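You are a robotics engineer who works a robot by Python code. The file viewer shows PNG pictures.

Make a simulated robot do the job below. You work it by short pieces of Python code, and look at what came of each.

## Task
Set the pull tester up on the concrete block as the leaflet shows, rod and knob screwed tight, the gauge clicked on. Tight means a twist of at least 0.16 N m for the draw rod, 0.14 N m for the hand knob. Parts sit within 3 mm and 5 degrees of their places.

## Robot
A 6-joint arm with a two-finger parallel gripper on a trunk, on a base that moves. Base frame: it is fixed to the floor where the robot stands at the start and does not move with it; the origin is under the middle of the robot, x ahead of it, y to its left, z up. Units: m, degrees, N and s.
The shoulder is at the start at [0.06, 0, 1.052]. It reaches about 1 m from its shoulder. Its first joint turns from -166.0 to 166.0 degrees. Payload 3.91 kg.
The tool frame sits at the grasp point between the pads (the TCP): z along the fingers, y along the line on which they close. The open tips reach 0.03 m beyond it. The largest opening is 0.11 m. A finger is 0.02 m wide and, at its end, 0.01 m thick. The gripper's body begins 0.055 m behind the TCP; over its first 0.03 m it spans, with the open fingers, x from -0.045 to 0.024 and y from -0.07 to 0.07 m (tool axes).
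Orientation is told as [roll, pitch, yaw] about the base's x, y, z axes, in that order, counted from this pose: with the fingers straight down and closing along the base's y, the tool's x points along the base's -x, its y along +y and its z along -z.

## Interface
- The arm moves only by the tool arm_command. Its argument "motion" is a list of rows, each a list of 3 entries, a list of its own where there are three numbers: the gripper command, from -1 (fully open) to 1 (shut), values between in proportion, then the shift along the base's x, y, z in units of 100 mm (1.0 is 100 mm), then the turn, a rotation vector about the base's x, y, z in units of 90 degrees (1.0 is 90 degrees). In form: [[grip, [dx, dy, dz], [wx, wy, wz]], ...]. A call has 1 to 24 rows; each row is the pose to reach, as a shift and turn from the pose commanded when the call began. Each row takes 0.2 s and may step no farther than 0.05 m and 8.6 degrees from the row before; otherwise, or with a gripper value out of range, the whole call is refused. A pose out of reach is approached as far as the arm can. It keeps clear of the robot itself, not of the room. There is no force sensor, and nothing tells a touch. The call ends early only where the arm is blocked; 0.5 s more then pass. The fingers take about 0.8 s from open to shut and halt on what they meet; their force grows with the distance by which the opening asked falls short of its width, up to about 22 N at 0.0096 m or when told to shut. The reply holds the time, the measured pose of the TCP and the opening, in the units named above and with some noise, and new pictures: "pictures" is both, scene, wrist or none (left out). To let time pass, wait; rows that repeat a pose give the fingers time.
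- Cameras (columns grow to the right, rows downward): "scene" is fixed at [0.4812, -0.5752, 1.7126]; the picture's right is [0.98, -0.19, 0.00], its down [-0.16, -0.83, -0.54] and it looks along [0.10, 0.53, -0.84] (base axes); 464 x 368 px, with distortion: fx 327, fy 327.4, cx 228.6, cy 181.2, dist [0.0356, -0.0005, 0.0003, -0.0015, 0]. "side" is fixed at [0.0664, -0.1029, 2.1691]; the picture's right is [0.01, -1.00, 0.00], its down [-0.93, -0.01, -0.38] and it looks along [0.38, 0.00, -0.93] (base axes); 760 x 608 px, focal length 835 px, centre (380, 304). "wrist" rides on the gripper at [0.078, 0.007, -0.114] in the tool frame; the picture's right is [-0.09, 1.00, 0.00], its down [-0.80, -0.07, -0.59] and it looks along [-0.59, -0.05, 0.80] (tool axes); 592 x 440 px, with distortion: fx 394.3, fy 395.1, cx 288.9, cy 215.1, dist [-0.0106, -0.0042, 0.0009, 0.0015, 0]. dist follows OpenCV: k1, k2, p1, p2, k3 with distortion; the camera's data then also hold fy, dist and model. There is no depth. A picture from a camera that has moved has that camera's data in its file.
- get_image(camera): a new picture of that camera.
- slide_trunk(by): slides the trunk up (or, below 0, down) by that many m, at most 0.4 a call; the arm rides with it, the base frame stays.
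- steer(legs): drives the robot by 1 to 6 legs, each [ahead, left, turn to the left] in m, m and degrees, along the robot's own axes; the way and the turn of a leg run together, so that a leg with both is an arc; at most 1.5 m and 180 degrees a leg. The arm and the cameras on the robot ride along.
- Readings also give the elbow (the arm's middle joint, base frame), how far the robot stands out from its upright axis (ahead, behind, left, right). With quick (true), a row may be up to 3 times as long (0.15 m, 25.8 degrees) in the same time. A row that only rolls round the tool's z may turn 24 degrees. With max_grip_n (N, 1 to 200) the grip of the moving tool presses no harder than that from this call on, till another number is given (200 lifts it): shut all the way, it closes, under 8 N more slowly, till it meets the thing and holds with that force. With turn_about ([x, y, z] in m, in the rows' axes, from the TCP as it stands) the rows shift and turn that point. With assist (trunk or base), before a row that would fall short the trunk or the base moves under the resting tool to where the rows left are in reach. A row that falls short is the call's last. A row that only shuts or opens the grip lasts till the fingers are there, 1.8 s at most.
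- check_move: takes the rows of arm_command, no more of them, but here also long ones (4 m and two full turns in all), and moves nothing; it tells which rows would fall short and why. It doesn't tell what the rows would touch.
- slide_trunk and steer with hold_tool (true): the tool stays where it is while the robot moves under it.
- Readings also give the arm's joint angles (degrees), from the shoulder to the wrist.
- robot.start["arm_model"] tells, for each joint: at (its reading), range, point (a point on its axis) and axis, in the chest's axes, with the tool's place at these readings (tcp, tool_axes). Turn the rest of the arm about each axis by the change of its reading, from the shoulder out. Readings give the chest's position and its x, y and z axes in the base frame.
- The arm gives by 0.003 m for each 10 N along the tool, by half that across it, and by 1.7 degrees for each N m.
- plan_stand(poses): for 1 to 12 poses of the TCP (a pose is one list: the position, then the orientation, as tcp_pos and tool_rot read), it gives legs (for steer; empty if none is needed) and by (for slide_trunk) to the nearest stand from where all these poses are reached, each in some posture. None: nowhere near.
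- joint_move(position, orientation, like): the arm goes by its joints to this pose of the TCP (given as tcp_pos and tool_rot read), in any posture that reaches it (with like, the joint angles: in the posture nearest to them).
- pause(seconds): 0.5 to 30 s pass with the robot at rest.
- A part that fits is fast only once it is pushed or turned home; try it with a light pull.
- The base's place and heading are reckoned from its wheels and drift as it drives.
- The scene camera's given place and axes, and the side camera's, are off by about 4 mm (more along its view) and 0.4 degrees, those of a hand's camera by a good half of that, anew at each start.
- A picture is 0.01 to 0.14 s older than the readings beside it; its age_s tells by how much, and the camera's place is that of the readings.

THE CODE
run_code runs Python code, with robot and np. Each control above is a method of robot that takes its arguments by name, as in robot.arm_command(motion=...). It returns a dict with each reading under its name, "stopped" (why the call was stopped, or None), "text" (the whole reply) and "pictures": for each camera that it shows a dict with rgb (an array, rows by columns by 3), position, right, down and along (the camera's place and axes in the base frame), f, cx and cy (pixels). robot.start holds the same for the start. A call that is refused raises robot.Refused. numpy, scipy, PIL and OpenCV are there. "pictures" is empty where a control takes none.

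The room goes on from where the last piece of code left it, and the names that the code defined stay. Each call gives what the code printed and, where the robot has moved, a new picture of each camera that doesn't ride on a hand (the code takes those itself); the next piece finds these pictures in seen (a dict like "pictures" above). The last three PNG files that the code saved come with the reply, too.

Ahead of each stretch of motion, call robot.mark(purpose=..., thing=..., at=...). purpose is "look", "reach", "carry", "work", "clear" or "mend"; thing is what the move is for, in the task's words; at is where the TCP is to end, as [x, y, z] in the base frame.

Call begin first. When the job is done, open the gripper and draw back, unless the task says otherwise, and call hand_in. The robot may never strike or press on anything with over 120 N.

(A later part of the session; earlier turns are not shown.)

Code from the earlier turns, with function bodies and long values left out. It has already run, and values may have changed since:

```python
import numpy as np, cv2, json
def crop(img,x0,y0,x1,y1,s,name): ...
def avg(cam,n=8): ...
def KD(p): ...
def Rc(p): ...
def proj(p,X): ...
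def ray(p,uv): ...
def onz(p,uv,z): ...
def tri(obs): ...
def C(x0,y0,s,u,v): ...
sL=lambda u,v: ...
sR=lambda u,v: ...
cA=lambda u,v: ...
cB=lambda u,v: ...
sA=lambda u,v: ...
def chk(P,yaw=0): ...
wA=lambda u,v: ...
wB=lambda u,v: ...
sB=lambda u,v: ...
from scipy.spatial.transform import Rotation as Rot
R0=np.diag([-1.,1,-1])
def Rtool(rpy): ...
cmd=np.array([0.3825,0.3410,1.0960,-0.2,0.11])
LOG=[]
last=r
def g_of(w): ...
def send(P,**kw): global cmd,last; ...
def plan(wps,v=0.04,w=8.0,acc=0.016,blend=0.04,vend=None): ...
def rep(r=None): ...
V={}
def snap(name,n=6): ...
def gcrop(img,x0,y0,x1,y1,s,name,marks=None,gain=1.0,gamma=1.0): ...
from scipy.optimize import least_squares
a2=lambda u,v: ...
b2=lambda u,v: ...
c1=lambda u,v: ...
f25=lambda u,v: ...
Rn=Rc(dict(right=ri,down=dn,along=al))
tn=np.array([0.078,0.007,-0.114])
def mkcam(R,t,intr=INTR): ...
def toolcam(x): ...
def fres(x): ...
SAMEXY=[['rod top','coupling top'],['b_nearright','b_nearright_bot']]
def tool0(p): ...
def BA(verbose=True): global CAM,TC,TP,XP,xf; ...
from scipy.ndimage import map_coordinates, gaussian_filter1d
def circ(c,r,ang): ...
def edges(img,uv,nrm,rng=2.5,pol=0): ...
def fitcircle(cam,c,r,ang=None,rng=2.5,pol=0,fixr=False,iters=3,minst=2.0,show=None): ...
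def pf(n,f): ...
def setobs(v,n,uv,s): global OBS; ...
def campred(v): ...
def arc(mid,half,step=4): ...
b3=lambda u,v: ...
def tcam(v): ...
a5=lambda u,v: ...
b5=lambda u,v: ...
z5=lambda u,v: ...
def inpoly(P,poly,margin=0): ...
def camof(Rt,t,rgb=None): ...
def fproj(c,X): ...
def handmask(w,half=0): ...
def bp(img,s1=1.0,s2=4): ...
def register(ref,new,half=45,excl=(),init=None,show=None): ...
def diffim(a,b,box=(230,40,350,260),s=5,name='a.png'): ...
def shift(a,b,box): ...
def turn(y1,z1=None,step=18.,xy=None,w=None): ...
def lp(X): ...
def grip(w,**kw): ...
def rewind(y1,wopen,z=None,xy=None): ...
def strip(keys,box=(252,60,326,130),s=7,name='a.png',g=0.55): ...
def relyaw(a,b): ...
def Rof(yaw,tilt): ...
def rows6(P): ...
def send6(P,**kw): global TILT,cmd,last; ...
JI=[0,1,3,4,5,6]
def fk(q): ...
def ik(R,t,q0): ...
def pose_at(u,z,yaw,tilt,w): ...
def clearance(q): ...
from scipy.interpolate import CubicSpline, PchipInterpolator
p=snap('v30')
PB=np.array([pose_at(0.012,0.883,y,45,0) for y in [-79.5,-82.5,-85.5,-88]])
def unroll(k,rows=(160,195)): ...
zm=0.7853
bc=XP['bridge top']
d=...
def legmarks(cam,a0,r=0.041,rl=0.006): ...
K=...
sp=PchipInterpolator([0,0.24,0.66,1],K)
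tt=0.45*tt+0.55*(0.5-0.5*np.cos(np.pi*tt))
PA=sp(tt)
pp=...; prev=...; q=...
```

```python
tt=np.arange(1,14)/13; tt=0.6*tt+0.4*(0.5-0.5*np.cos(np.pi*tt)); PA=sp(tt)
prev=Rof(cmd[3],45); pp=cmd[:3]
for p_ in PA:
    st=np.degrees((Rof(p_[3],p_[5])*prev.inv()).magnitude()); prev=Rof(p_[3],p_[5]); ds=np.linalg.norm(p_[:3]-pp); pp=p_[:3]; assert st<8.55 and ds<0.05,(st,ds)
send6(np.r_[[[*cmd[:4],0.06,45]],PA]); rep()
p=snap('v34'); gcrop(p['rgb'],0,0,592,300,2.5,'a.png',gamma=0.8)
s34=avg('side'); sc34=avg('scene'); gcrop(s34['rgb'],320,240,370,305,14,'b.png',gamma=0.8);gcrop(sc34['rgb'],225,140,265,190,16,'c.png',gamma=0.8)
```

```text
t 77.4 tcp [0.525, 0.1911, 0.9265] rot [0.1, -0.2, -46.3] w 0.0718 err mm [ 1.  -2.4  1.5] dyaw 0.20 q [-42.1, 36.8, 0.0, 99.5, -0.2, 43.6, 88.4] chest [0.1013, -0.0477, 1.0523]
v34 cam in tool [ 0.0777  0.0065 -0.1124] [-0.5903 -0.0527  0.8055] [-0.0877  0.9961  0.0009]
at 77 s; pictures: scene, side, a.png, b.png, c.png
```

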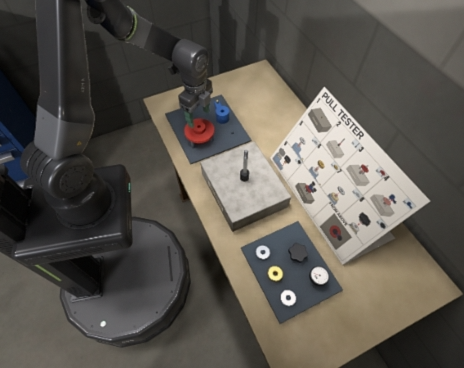

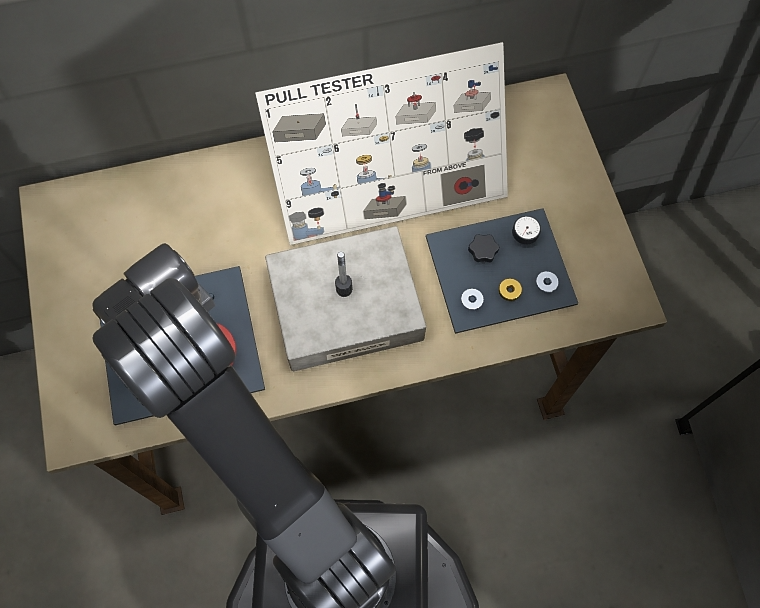

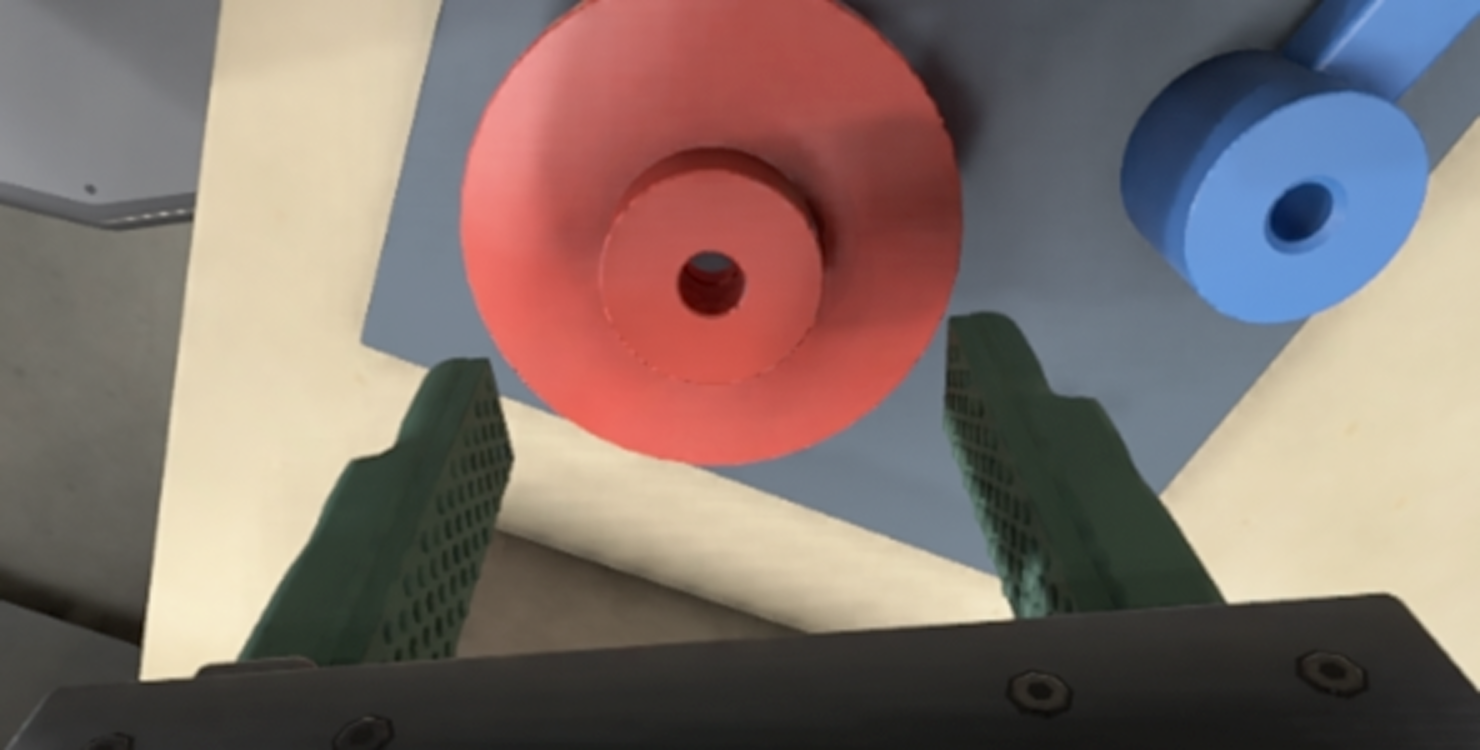

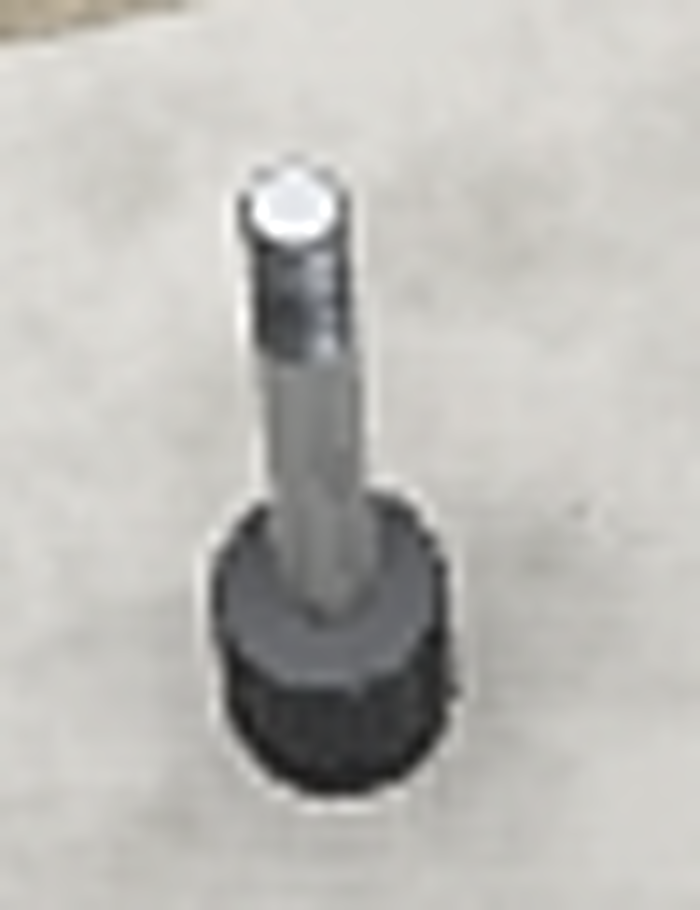

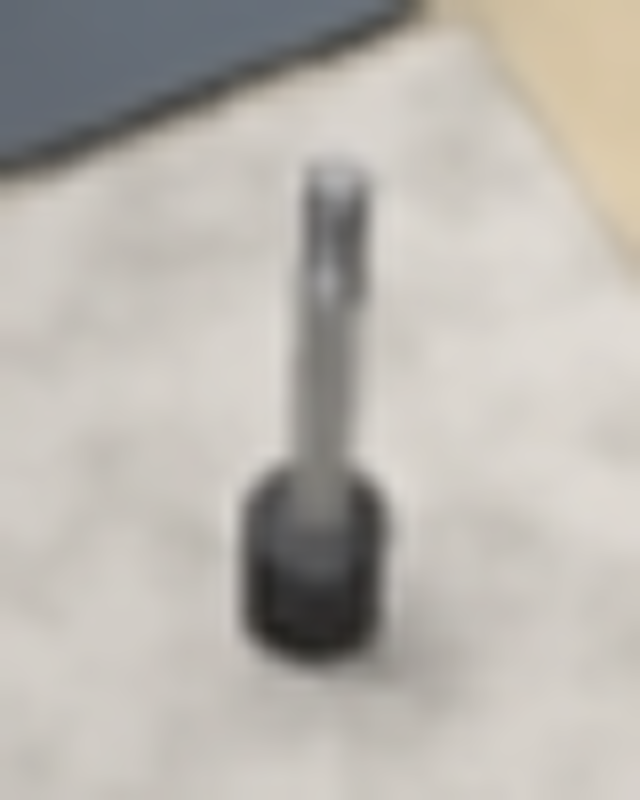

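```python
# how do the joint angles' kinematics compare with the pose readings?
E=np.array([np.r_[np.array(r['tcp_pos'])-fk(r['joint angles'])[1],np.array(r['tcp_pos'])-c[:3],fk(r['joint angles'])[1]-c[:3]] for c,r in LOG])*1000
print(np.round(E[[0,1,2,3,4,5,6,7,8,9,12,15,20,25,-6,-5,-4,-3,-2,-1]],1)); print(E[:,:3].mean(0),E[:,:3].std(0))
c=campred('v34')
fh=fitcircle(c,onz(c,f25(711,283),0.8572),0.0068,rng=3); pf('hole',fh)
fu=fitcircle(c,fh['c'],0.022,rng=3); pf('hub',fu)
fp=fitcircle(c,[*fu['c'][:2],0.8455],0.051,ang=arc(313,130,3),rng=6); pf('plate',fp)
fc=fitcircle(c,onz(c,f25(1304,211),0.8309),0.025,rng=4); pf('cell',fc)
gcrop(V['v34']['rgb'],170,0,592,200,3.6,'a.png',[fh['e'],fu['e'],fp['e'],fc['e']],gamma=0.8)
setobs('v34','bridge top',fh['uv'],0.2); setobs('v34','cell top',fc['uv'],0.3); setobs('v34','matL_nearright',f25(361,342),0.6)
setobs('side','rodtip',C(320,240,14,293,204),0.25); setobs('scene','rodtip',C(225,140,16,337,178),0.4)
SAMEXY.append(['stud','rodtip'])
TPsave=dict(TP); BA(); TPsave.update(TP); TP=TPsave
Rt,t=TP['v34']; print('hole in tool',Rt.T@(XP['bridge top']-t)*1000)
```

```text
[[ 0.8  1.3 -2.2 -0.4 -4.  -0.2 -1.2 -5.3  2. ]
 [ 0.2  2.1 -1.9 -2.2 -1.8  0.2 -2.4 -3.9  2.1]
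 [ 0.1  0.9 -0.7 -2.  -2.2  0.6 -2.2 -3.1  1.3]
 [ 1.1  0.4 -1.3 -0.5  0.1 -0.3 -1.6 -0.3  1. ]
 [ 1.7  1.8  0.5  0.7 -0.8  2.1 -1.  -2.6  1.6]
 [ 0.2  1.7  0.2 -0.3 -0.4  0.7 -0.5 -2.1  0.5]
 [-0.1  1.6  0.2 -0.2  0.   3.7 -0.1 -1.6  3.5]
 [-0.6  2.   1.1 -0.1  0.5  4.3  0.5 -1.5  3.2]
 [ 0.7  0.1 -1.4  1.6 -1.3  1.8  0.9 -1.4  3.2]
 [-0.2  0.1 -0.4 -0.1 -1.8  1.8  0.1 -1.9  2.2]
 [ 0.5  0.7 -0.7  0.1 -0.5  1.4 -0.4 -1.2  2.1]
 [ 0.8  0.7 -1.1  1.  -1.   0.   0.2 -1.7  1.1]
 [ 0.3  1.1 -0.3  0.7 -1.1  1.4  0.4 -2.2  1.7]
 [ 1.1  0.8 -1.   1.6 -1.7 -1.2  0.5 -2.5 -0.2]
 [ 0.2  0.9 -1.  -0.2 -0.8 -2.3 -0.4 -1.7 -1.3]
 [-0.5  0.9 -0.4 -1.4  0.9  0.2 -0.9  0.   0.6]
 [-1.1  1.7 -0.7 -2.1  1.9 -0.1 -1.   0.2  0.6]
 [ 0.8  1.4 -1.3 -0.3  0.2 -0.4 -1.1 -1.2  0.9]
 [-0.7  0.9 -1.6 -0.6 -1.  -0.1  0.1 -1.8  1.5]
 [ 0.1  1.6 -0.6  1.  -2.4  1.5  0.9 -4.   2.1]]
[ 0.27270963  1.07269447 -0.81727536] [0.59501057 0.5627293  0.72904963]
hole c [0.5215  0.19198 0.8572 ] r 0.00659 uv [283.92 113.29] med 0.15 90
hub c [0.52145 0.19182 0.8572 ] r 0.02174 uv [283.62 113.47] med 0.29 86
plate c [0.52066 0.19329 0.8455 ] r 0.05048 uv [284.34 101.36] med 0.13 85
cell c [0.61788 0.27437 0.8309 ] r 0.02478 uv [521.07  85.76] med 0.12 89
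cost 40.411038923239715 n 253
mount [-0.93  0.08 -0.71] [-0.19 -0.07  0.3 ] [-0.34  0.8   0.02]
side [ 1.5 -1.8 -0.4] [-0.19  0.12  0.06] 
scene [ 0.   4.  -0.1] [-0.47  0.23  0.13] 
v1 [-0.2  0.2  0.4] [ 0.   -0.02  0.03] ('tool-cmd', array([ 0.2, -0.1, -0.1]), 'tool-read', array([ 0.2, -0.2, -0.2]))
v2 [-0.5  0.2 -0.3] [-0.   -0.02 -0.12] ('tool-cmd', array([-1.6, -3.4, -0.6]), 'tool-read', array([-1.2,  0.6, -0.4]))
v3 [ 0.5  0.  -0.1] [-0.05  0.03 -0.04] ('tool-cmd', array([-2.3, -1.9,  0.1]), 'tool-read', array([-0.1, -0.1, -0.1]))
v34 [ 0.5 -0.2 -0. ] [ 0.01 -0.03  0.04] ('tool-cmd', array([ 1.3, -2.8,  0.5]), 'tool-read', array([ 0.3, -0.4, -1. ]))
v5 [-0.3 -0.2 -0. ] [ 0.02 -0.03  0.07] ('tool-cmd', array([-1.5,  0.5, -0.3]), 'tool-read', array([-1. ,  0.4,  0. ]))
b_farleft [0.6965 0.0996 0.8462]
b_farright [ 0.7566 -0.1305  0.8462]
b_nearleft [0.5051 0.049  0.8462]
b_nearright [ 0.5663 -0.1805  0.8463]
b_nearright_bot [ 0.5663 -0.1806  0.7815]
brass [ 0.6566 -0.3338  0.8042]
bridge top [0.5221 0.1917 0.8569]
cell top [0.6185 0.2742 0.8308]
coup5 [ 0.6321 -0.0384  0.9557]
coupling top [0.6404 0.1995 0.8202]
gauge [ 0.7694 -0.3666  0.8233]
knob [ 0.7361 -0.2891  0.8117]
matL_farleft [0.6382 0.4051 0.7852]
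matL_farright [0.7034 0.1549 0.7851]
matL_nearleft [0.4076 0.344  0.7852]
matL_nearright [0.4733 0.0942 0.7852]
matR_farleft [ 0.7718 -0.1851  0.7852]
matR_farright [ 0.8306 -0.4067  0.7852]
matR_nearleft [ 0.5796 -0.236   0.7851]
matR_nearright [ 0.6383 -0.4572  0.7852]
nipple [0.6109 0.338  0.8204]
peg top [0.6406 0.1997 0.7947]
rod top [0.6406 0.1997 0.925 ]
rodtip [ 0.6309 -0.0404  0.991 ]
stud [ 0.631  -0.0404  0.8606]
w1 [ 0.6386 -0.2659  0.7989]
w2 [ 0.6746 -0.4017  0.7989]
res scene b_nearleft [-0.17 -0.72]
hole in tool [ 2.96685054 -1.8155666  68.58772914]
at 77 s; pictures: a.png
```

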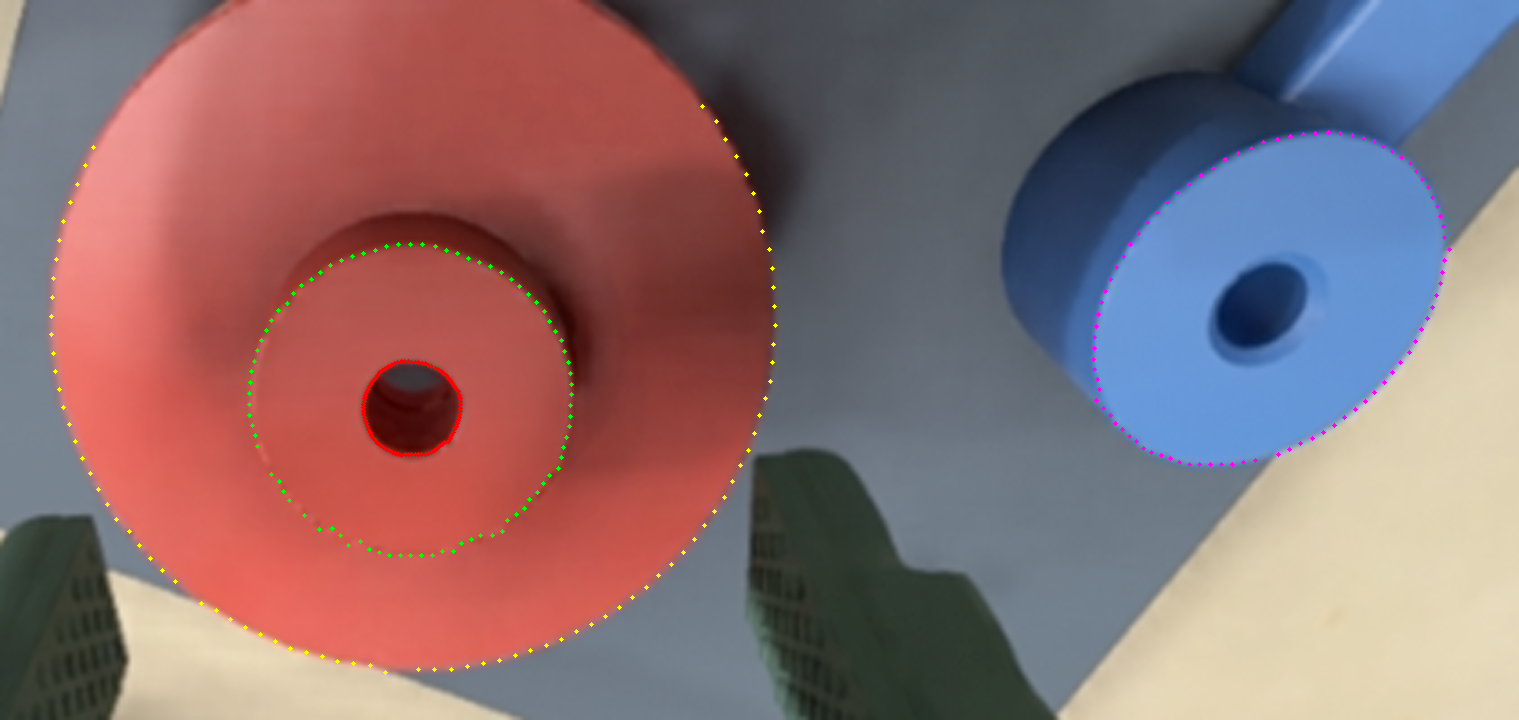

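```python
FKB=np.array([0.00027,0.00107,-0.00082])
def tool0(p):
    Rt1=Rc(p).T@Rn; Rt2=Rtool(p['rot']); Rf,tf=fk(p['r']['joint angles'])
    Rt=Rot.from_matrix([Rt1,Rt2]).mean().as_matrix()
    return Rt,0.3*(p['position']-Rt1@tn)+0.3*p['tcp']+0.4*(tf+FKB)
robot.mark(purpose='reach',thing='bridge (red tripod)',at=[0.522,0.1917,0.878])
send(plan([[0.5225,0.194,0.90,-46.5,0.064],[0.5225,0.194,0.878,-46.5,0.058]],v=0.02,acc=0.01,vend=0.006)); rep()
p=snap('v35'); c=campred('v35'); print(tool0(p)[1])
c=tcam('v35')
fh=fitcircle(c,[0,0,0.0215],0.0067,rng=7); pf('hole',fh)
fu=fitcircle(c,fh['c'],0.022,rng=3,fixr=True); pf('hub',fu)
gcrop(V['v35']['rgb'],100,0,480,270,4,'a.png',[fh['e'],fu['e']],gamma=0.8)
```

```text
t 79.0 tcp [0.5228, 0.1939, 0.8775] rot [-0.3, -0.2, -46.3] w 0.0579 err mm [ 0.3 -0.1 -0.5] dyaw 0.20 q [-42.6, 42.8, 0.0, 100.5, -0.3, 36.9, 89.0] chest [0.1008, -0.0485, 1.0525]
v35 cam in tool [ 0.078   0.0064 -0.1141] [-0.5926 -0.0532  0.8038] [-0.0878  0.9961  0.0011]
[0.52262162 0.19356431 0.87762826]
hole c [-0.00005 -0.00008  0.0215 ] r 0.00674 uv [288.01 166.67] med 0.34 10
hub c [-0.00298  0.00113  0.02455] r 0.02200 uv [291.66 168.98] med 0.31 12
at 79 s; pictures: scene, side, a.png
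```

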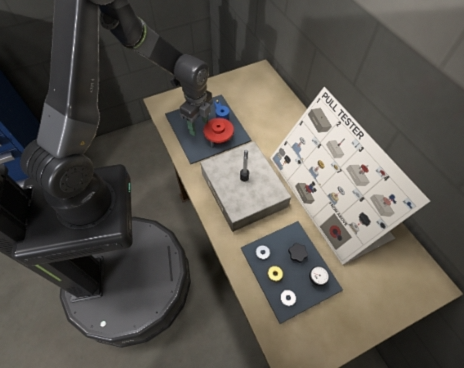

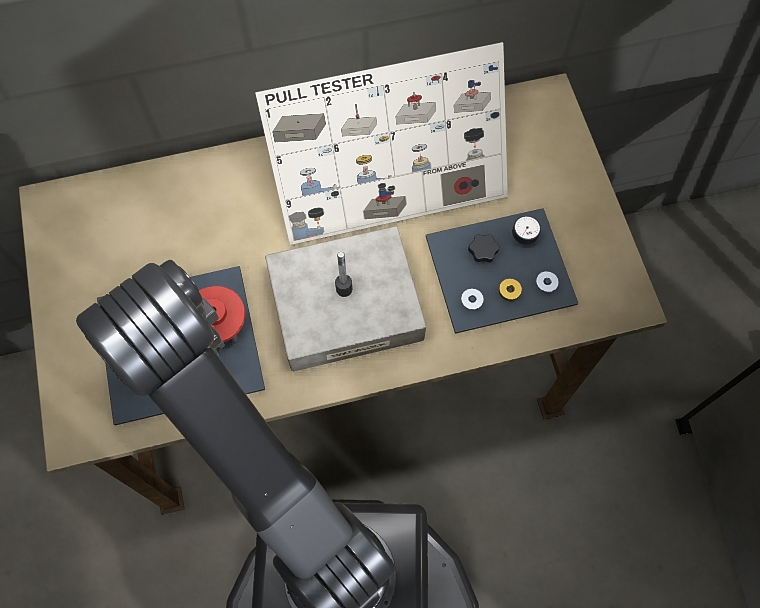

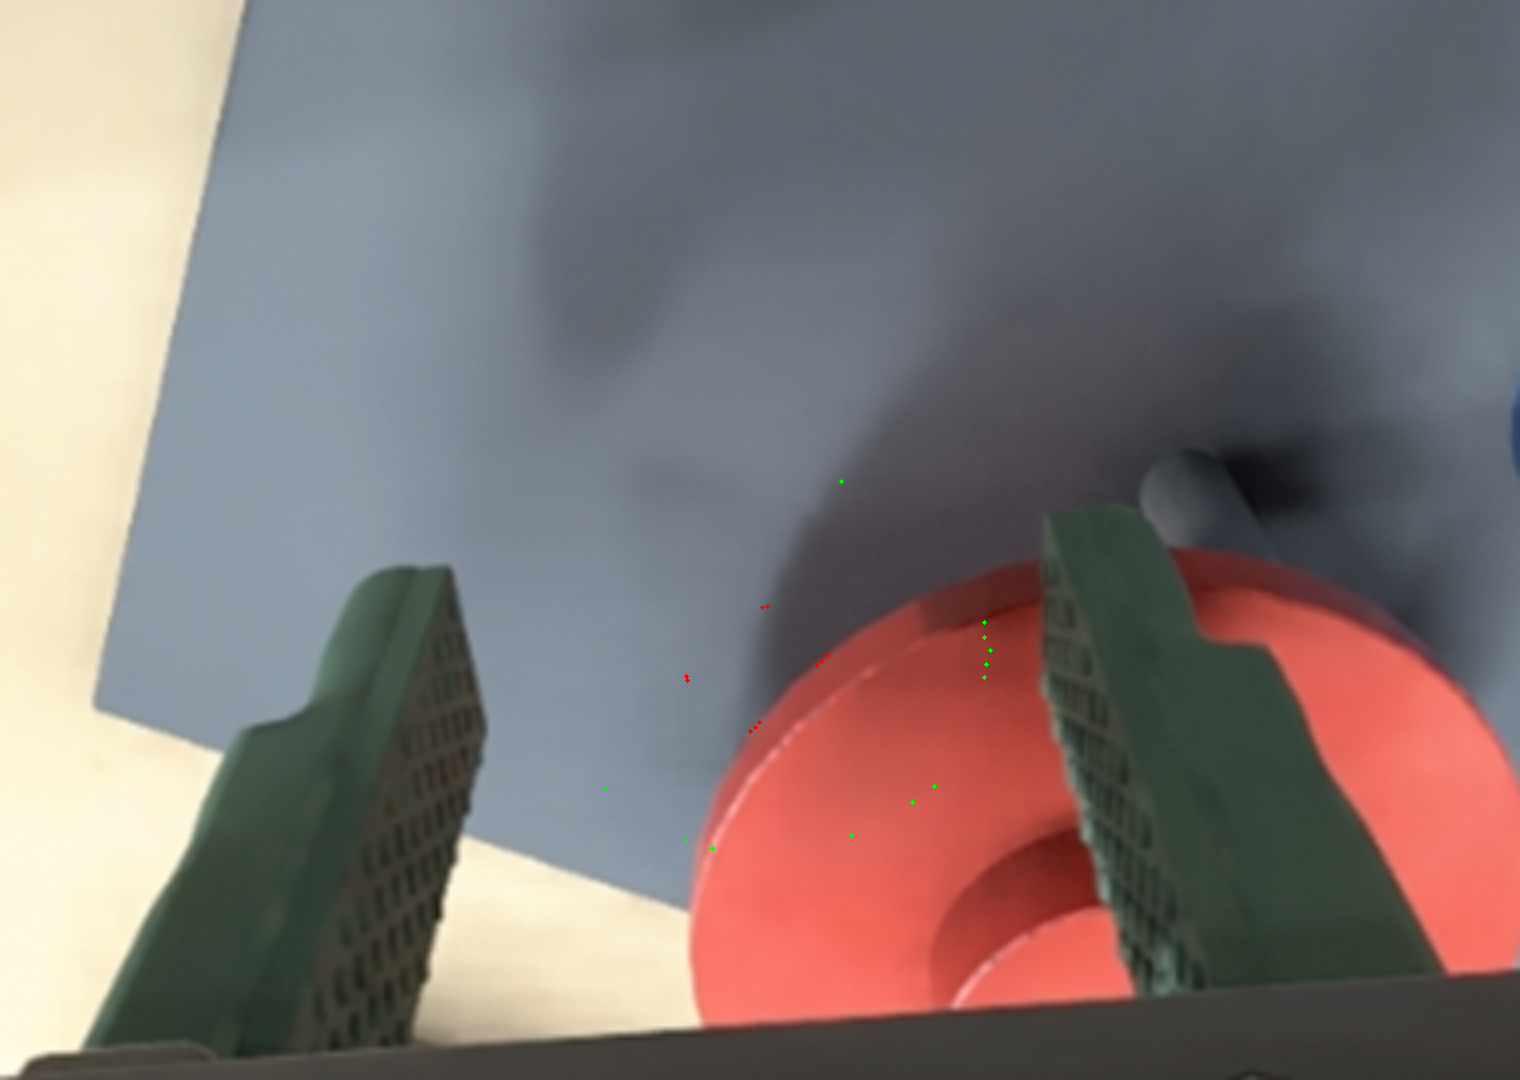

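```python
c=campred('v35'); a35=lambda u,v:C(100,0,4,u,v)
P_=onz(c,[a35(1000,611),a35(870,667),a35(740,792),a35(695,930),a35(1300,595),a35(1440,665),a35(1505,760)],0.8412)
s=least_squares(lambda x:np.hypot(P_[:,0]-x[0],P_[:,1]-x[1])-0.0518,[0.585,0.18]); print(s.x,s.fun*1000)
P_=onz(c,[a35(953,1003),a35(985,965),a35(1030,933),a35(1100,907)],0.8569)
s2=least_squares(lambda x:np.hypot(P_[:,0]-x[0],P_[:,1]-x[1])-0.022,[0.585,0.18]); print(s2.x,s2.fun*1000)
X=onz(c,a35(1187,495),0.7853); d=X[:2]-s.x; print('leg',X,np.degrees(np.arctan2(d[1],d[0])),np.hypot(*d))
sc35=avg('scene'); s35=avg('side')
gcrop(sc35['rgb'],175,90,255,165,12,'a.png',gamma=0.7); gcrop(V['v35']['rgb'],250,60,592,270,4.4,'b.png',gamma=0.7)
print(np.round(LOG[-1][0],4),LOG[-1][1]['text'])
```

```text
[0.58792807 0.18151276] [-0.34707458  0.11493518  0.12527552 -0.38621126  0.41187502  0.31341795 -0.7625672 ]
[0.58821107 0.18084259] [ 0.08341108 -0.07844113 -0.05497836  0.06543347]
leg [0.57765781 0.22058903 0.7853    ] 104.7257743267908 0.040403383872808576
[  0.5225   0.194    0.878  -46.5      0.058 ] time_s: 79.0
tcp_pos: [0.5228, 0.1939, 0.8775]
tool_rot: [-0.3, -0.2, -46.3]
grip_width: 0.0579
joint angles: [-42.6, 42.8, 0.0, 100.5, -0.3, 36.9, 89.0]
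elbow: [0.3472, 0.1229, 1.4059]
joints allow a turn about the tool's z of: [80.0, -260.0]
trunk travel left (down, up): [-0.467, 0.073]
robot x, y, heading: [0.0998, -0.0508, -0.1]
stands out: [0.479, 0.28, 0.352, 0.28]
chest position: [0.1008, -0.0485, 1.0525]
chest axes: [[1.0, -0.0013, -0.0008], [0.0013, 1.0, -0.0011], [0.0008, 0.0011, 1.0]]
at 79 s; pictures: a.png, b.png
```

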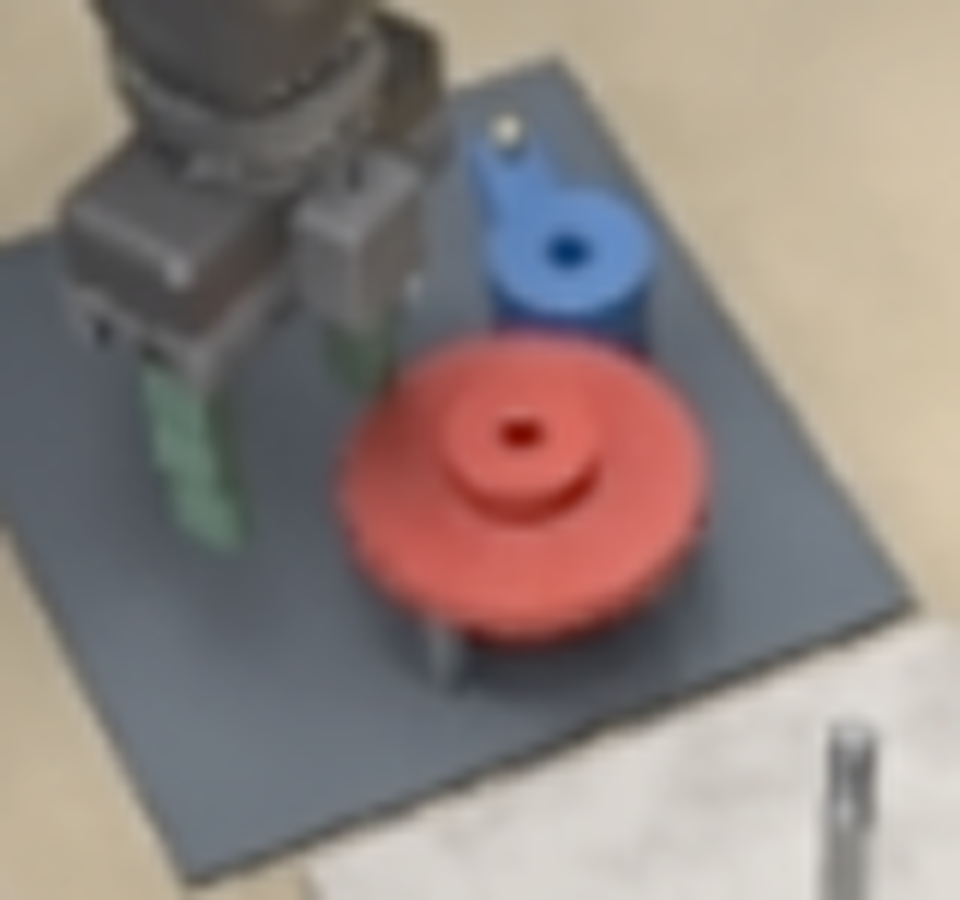

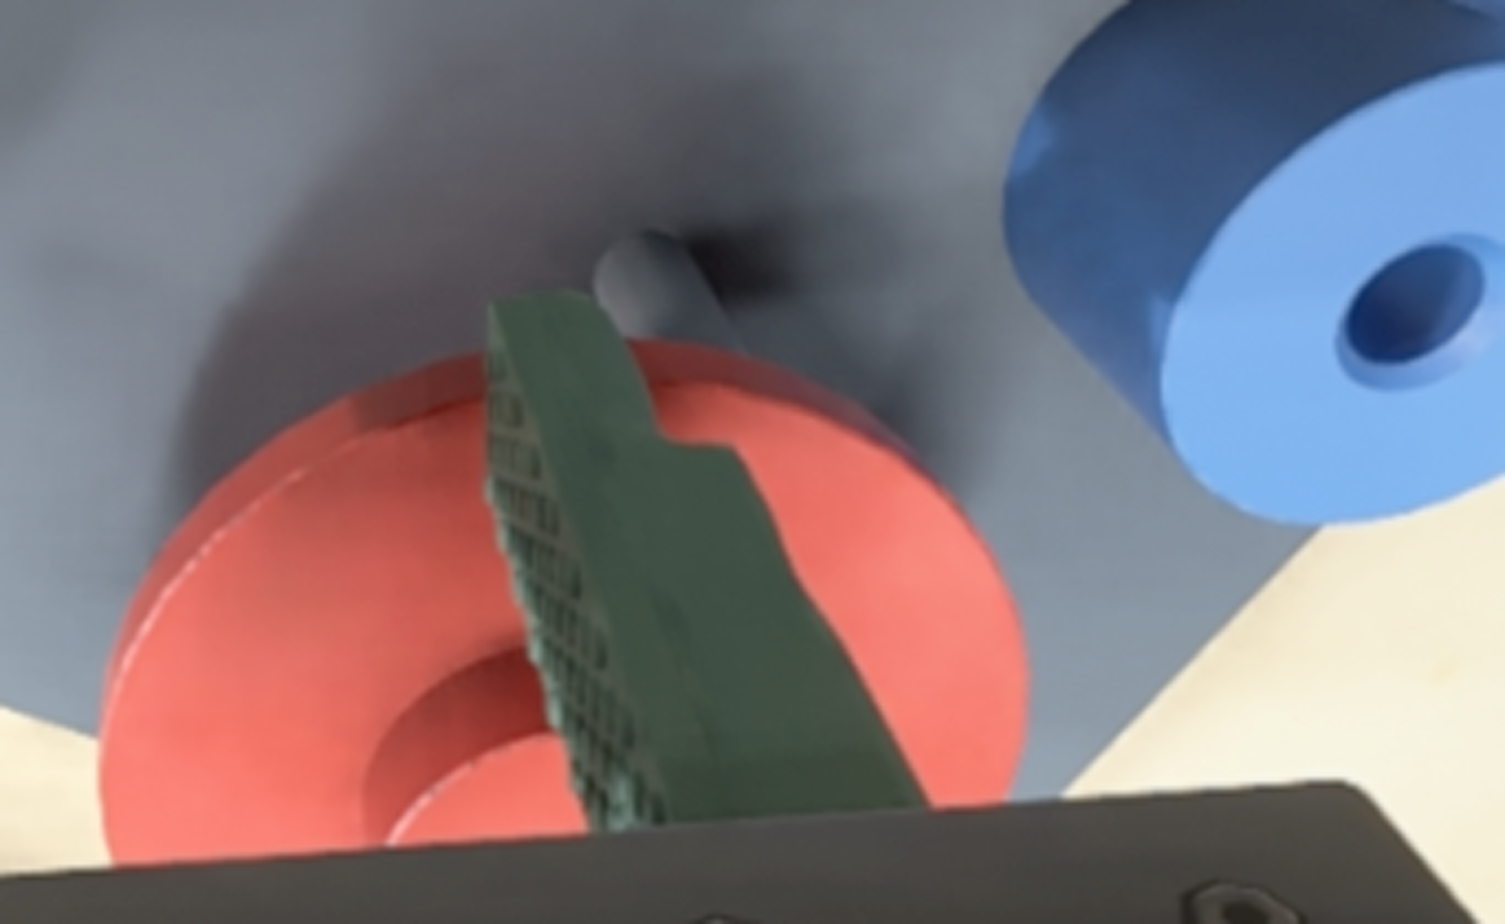

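```python
robot.mark(purpose='mend',thing='bridge (red tripod)',at=[0.588,0.181,0.878])
P=plan([[0.5245,0.1935,0.905,-46.5,0.066],[0.5888,0.1826,0.905,-44.5,0.066],[0.5888,0.1826,0.878,-44.5,0.06]],v=0.025,acc=0.012,blend=0.018,vend=0.006); print(np.round(P,4))
send(P); rep()
p=snap('v36'); print(tool0(p)[1])
c=tcam('v36')
fh=fitcircle(c,[0,0,0.0215],0.0067,rng=7); pf('hole',fh)
fu=fitcircle(c,fh['c'],0.022,rng=3,fixr=True); pf('hub',fu)
gcrop(V['v36']['rgb'],100,0,480,270,4,'a.png',[fh['e'],fu['e']],gamma=0.8)
```

```text
[[  0.5233   0.1938   0.8886 -46.4987   0.0611]
 [  0.5347   0.1918   0.904  -46.1796   0.0657]
 [  0.5574   0.1879   0.905  -45.4766   0.066 ]
 [  0.5777   0.1845   0.9042 -44.8439   0.0658]
 [  0.588    0.1827   0.8937 -44.524    0.0635]
 [  0.5888   0.1826   0.8833 -44.5      0.0612]
 [  0.5888   0.1826   0.878  -44.5      0.06  ]]
t 80.9 tcp [0.5891, 0.1813, 0.878] rot [-0.2, 0.0, -44.5] w 0.0596 err mm [ 0.3 -1.3  0. ] dyaw 0.00 q [-36.1, 46.5, 0.0, 91.5, -0.1, 42.0, 80.6] chest [0.1011, -0.0486, 1.0525]
v36 cam in tool [ 0.0766  0.0072 -0.1135] [-0.594  -0.0504  0.8029] [-0.0887  0.9961 -0.003 ]
[0.58951827 0.18114057 0.87785779]
hole c [ 0.00016 -0.00106  0.0215 ] r 0.00678 uv [285.5  166.41] med 0.21 90
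hub c [ 0.00028 -0.00114  0.02157] r 0.02200 uv [285.27 166.06] med 0.38 86
at 81 s; pictures: scene, side, a.png
```

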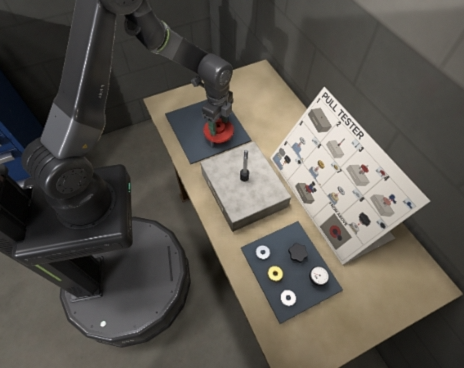

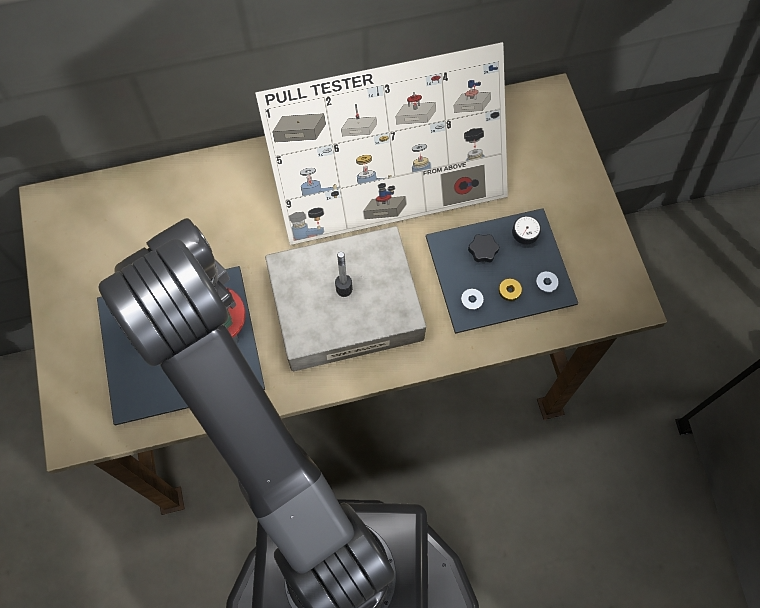

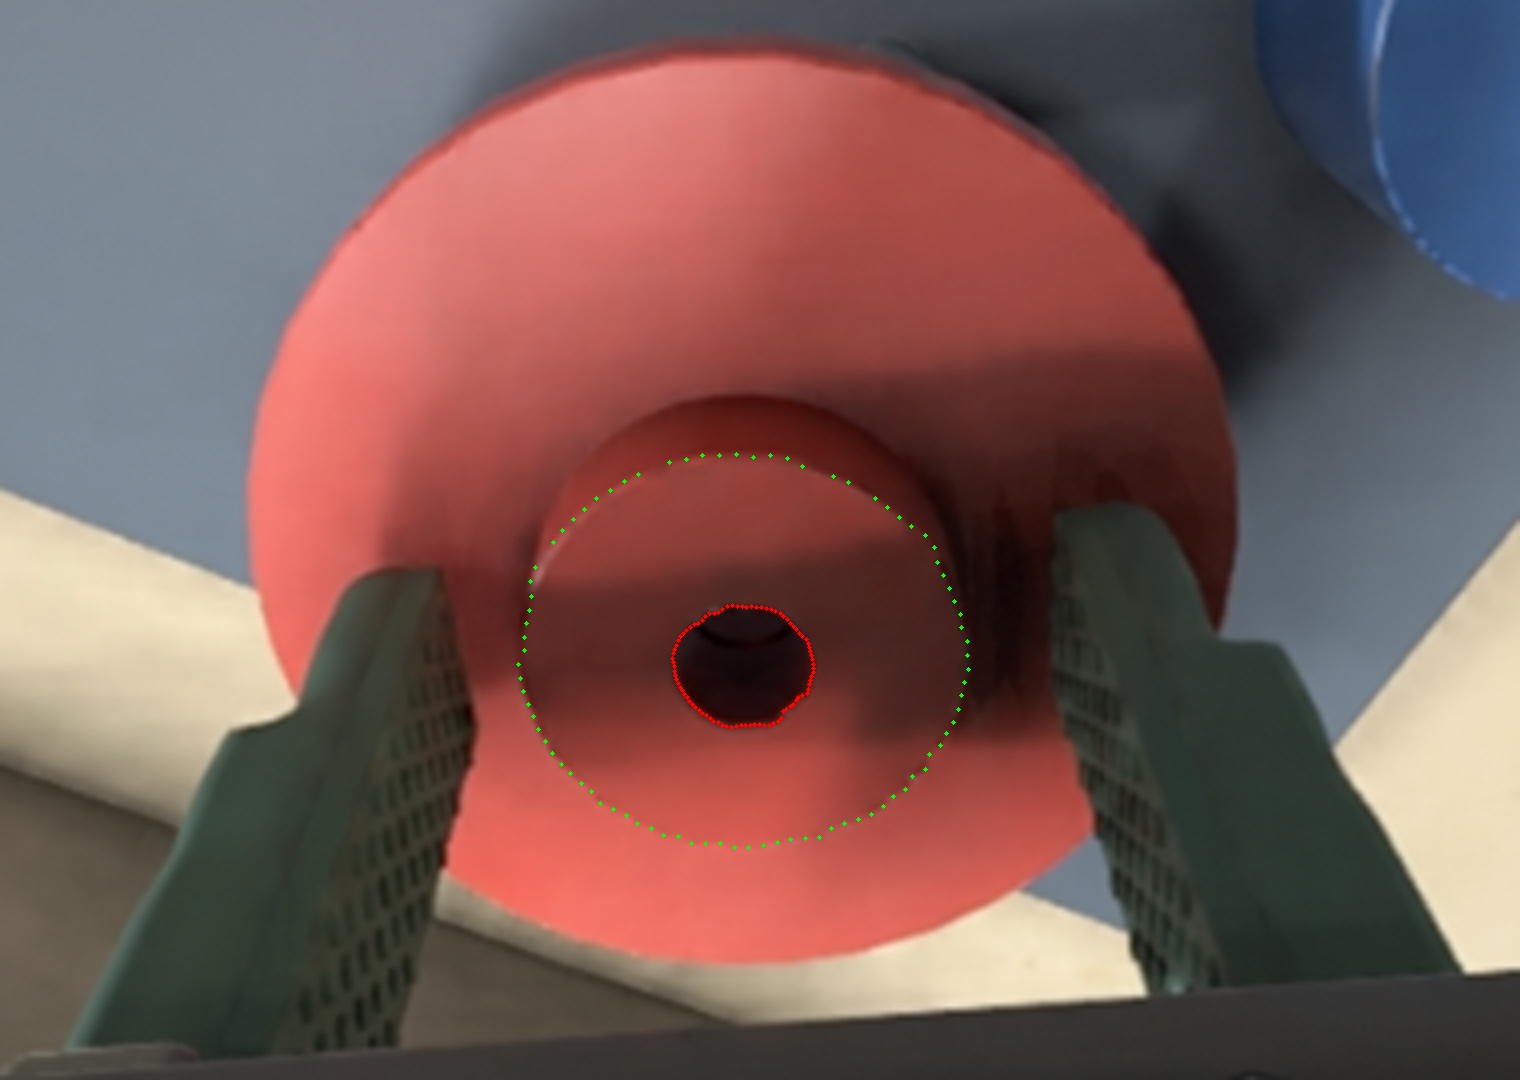

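```python
G=np.array([tool0(V[k])[1] for k in ['v8','v9','v10','v11','v13','v14','v15','v16','v17','v18','v19','v20','v21','v22','v23','v24','v25','v28']]); print(G[:,:2].mean(0),G[:,:2].std(0))
ROD=G[:,:2].mean(0)
robot.mark(purpose='carry',thing='bridge (red tripod)',at=[0.6315,-0.0402,1.046])
q=cmd.copy(); q[:2]+=[-0.0006,-0.0005]; q[4]=0.05; q2=q.copy(); q2[4]=0; send([q,q2]); rep()
p=snap('v37'); c=tcam('v37')
fh=fitcircle(c,[0,0,0.0215],0.0067,rng=4); pf('hole',fh)
if abs(last['grip_width']-0.044)<0.004:
    P=plan([[cmd[0],cmd[1],1.11,-36,0],[0.6315,-0.0398,1.11,-13.5,0],[0.6315,-0.0398,1.046,-13.5,0]],v=0.035,acc=0.012,blend=[0.14,0.025],vend=0.006); print(np.round(P,3))
    send(P); rep()
    p=snap('v38'); c=tcam('v38'); print(tool0(p)[1])
    fh=fitcircle(c,[0,0,0.0215],0.0067,rng=4); pf('hole',fh)
    gcrop(p['rgb'],0,0,592,300,2.5,'a.png',gamma=0.8)
```

```text
[ 0.63166381 -0.04047647] [0.0004094  0.00033258]
t 82.7 tcp [0.5881, 0.1807, 0.8779] rot [-0.2, 0.0, -44.5] w 0.0436 err mm [-0.1 -1.4 -0.1] dyaw 0.00 q [-36.0, 46.4, 0.0, 91.6, -0.1, 42.0, 80.6] chest [0.1012, -0.0486, 1.0525]
v37 cam in tool [ 0.0774  0.007  -0.1136] [-0.5937 -0.0505  0.8031] [-0.0885  0.9961 -0.0027]
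hole c [ 0.00043 -0.00001  0.0215 ] r 0.00694 uv [288.09 165.59] med 0.29 83
[[  0.588   0.182   0.89  -44.07    0.   ]
 [  0.588   0.182   0.913 -43.215   0.   ]
 [  0.588   0.182   0.946 -41.996   0.   ]
 [  0.588   0.182   0.981 -40.715   0.   ]
 [  0.589   0.179   1.015 -39.126   0.   ]
 [  0.591   0.17    1.048 -36.994   0.   ]
 [  0.594   0.152   1.078 -34.158   0.   ]
 [  0.599   0.126   1.098 -30.694   0.   ]
 [  0.606   0.093   1.108 -27.061   0.   ]
 [  0.612   0.06    1.11  -23.582   0.   ]
 [  0.619   0.026   1.11  -20.152   0.   ]
 [  0.625  -0.008   1.11  -16.773   0.   ]
 [  0.63   -0.034   1.103 -14.058   0.   ]
 [  0.632  -0.04    1.081 -13.5     0.   ]
 [  0.632  -0.04    1.064 -13.5     0.   ]
 [  0.632  -0.04    1.052 -13.5     0.   ]
 [  0.632  -0.04    1.046 -13.5     0.   ]]
t 87.3 tcp [0.6316, -0.0425, 1.0455] rot [0.0, 0.2, -13.4] w 0.0436 err mm [ 0.1 -2.7 -0.5] dyaw 0.10 q [-8.8, 28.8, 0.0, 87.0, 0.0, 64.3, 22.1] chest [0.1019, -0.0488, 1.0527]
v38 cam in tool [ 0.0772  0.0065 -0.1135] [-0.5924 -0.0515  0.8039] [-0.0867  0.9962 -0.0001]
[ 0.63171879 -0.04277157  1.04535965]
hole c [ 0.00041 -0.00025  0.0215 ] r 0.00692 uv [287.48 165.68] med 0.52 88
at 87 s; pictures: scene, side, a.png
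```

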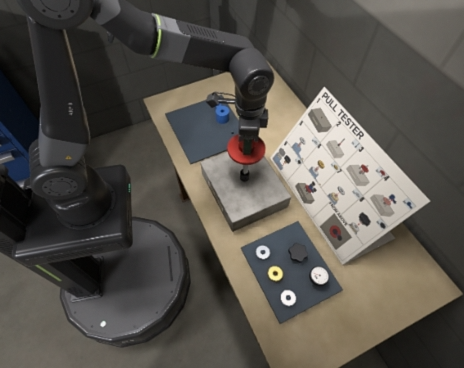

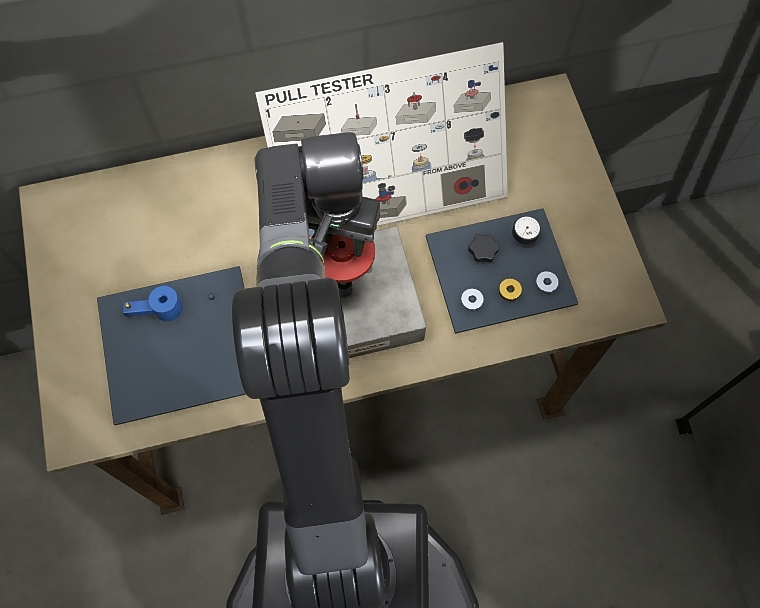

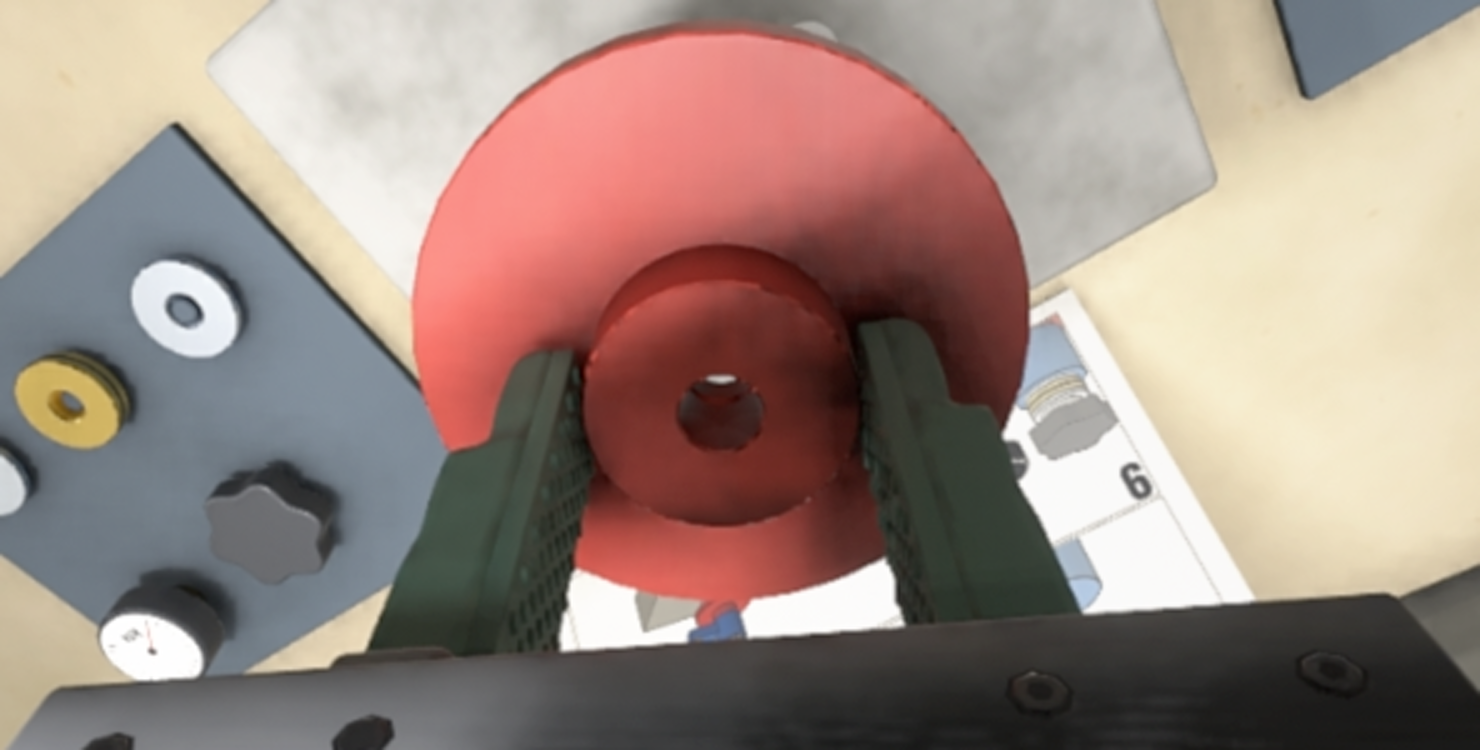

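```python
gcrop(V['v38']['rgb'],0,10,180,280,5,'a.png',gamma=0.9); gcrop(V['v38']['rgb'],440,0,560,100,8,'b.png',gamma=1.1); gcrop(V['v38']['rgb'],290,0,370,40,12,'c.png',[fproj(TC,circ([0.041*np.cos(np.radians(a)),0.041*np.sin(np.radians(a)),0.0932],0.006,np.arange(0,360,15.))) for a in (25,31.7,38)],gamma=1.1)
```

```text
at 87 s; pictures: a.png, b.png, c.png
```

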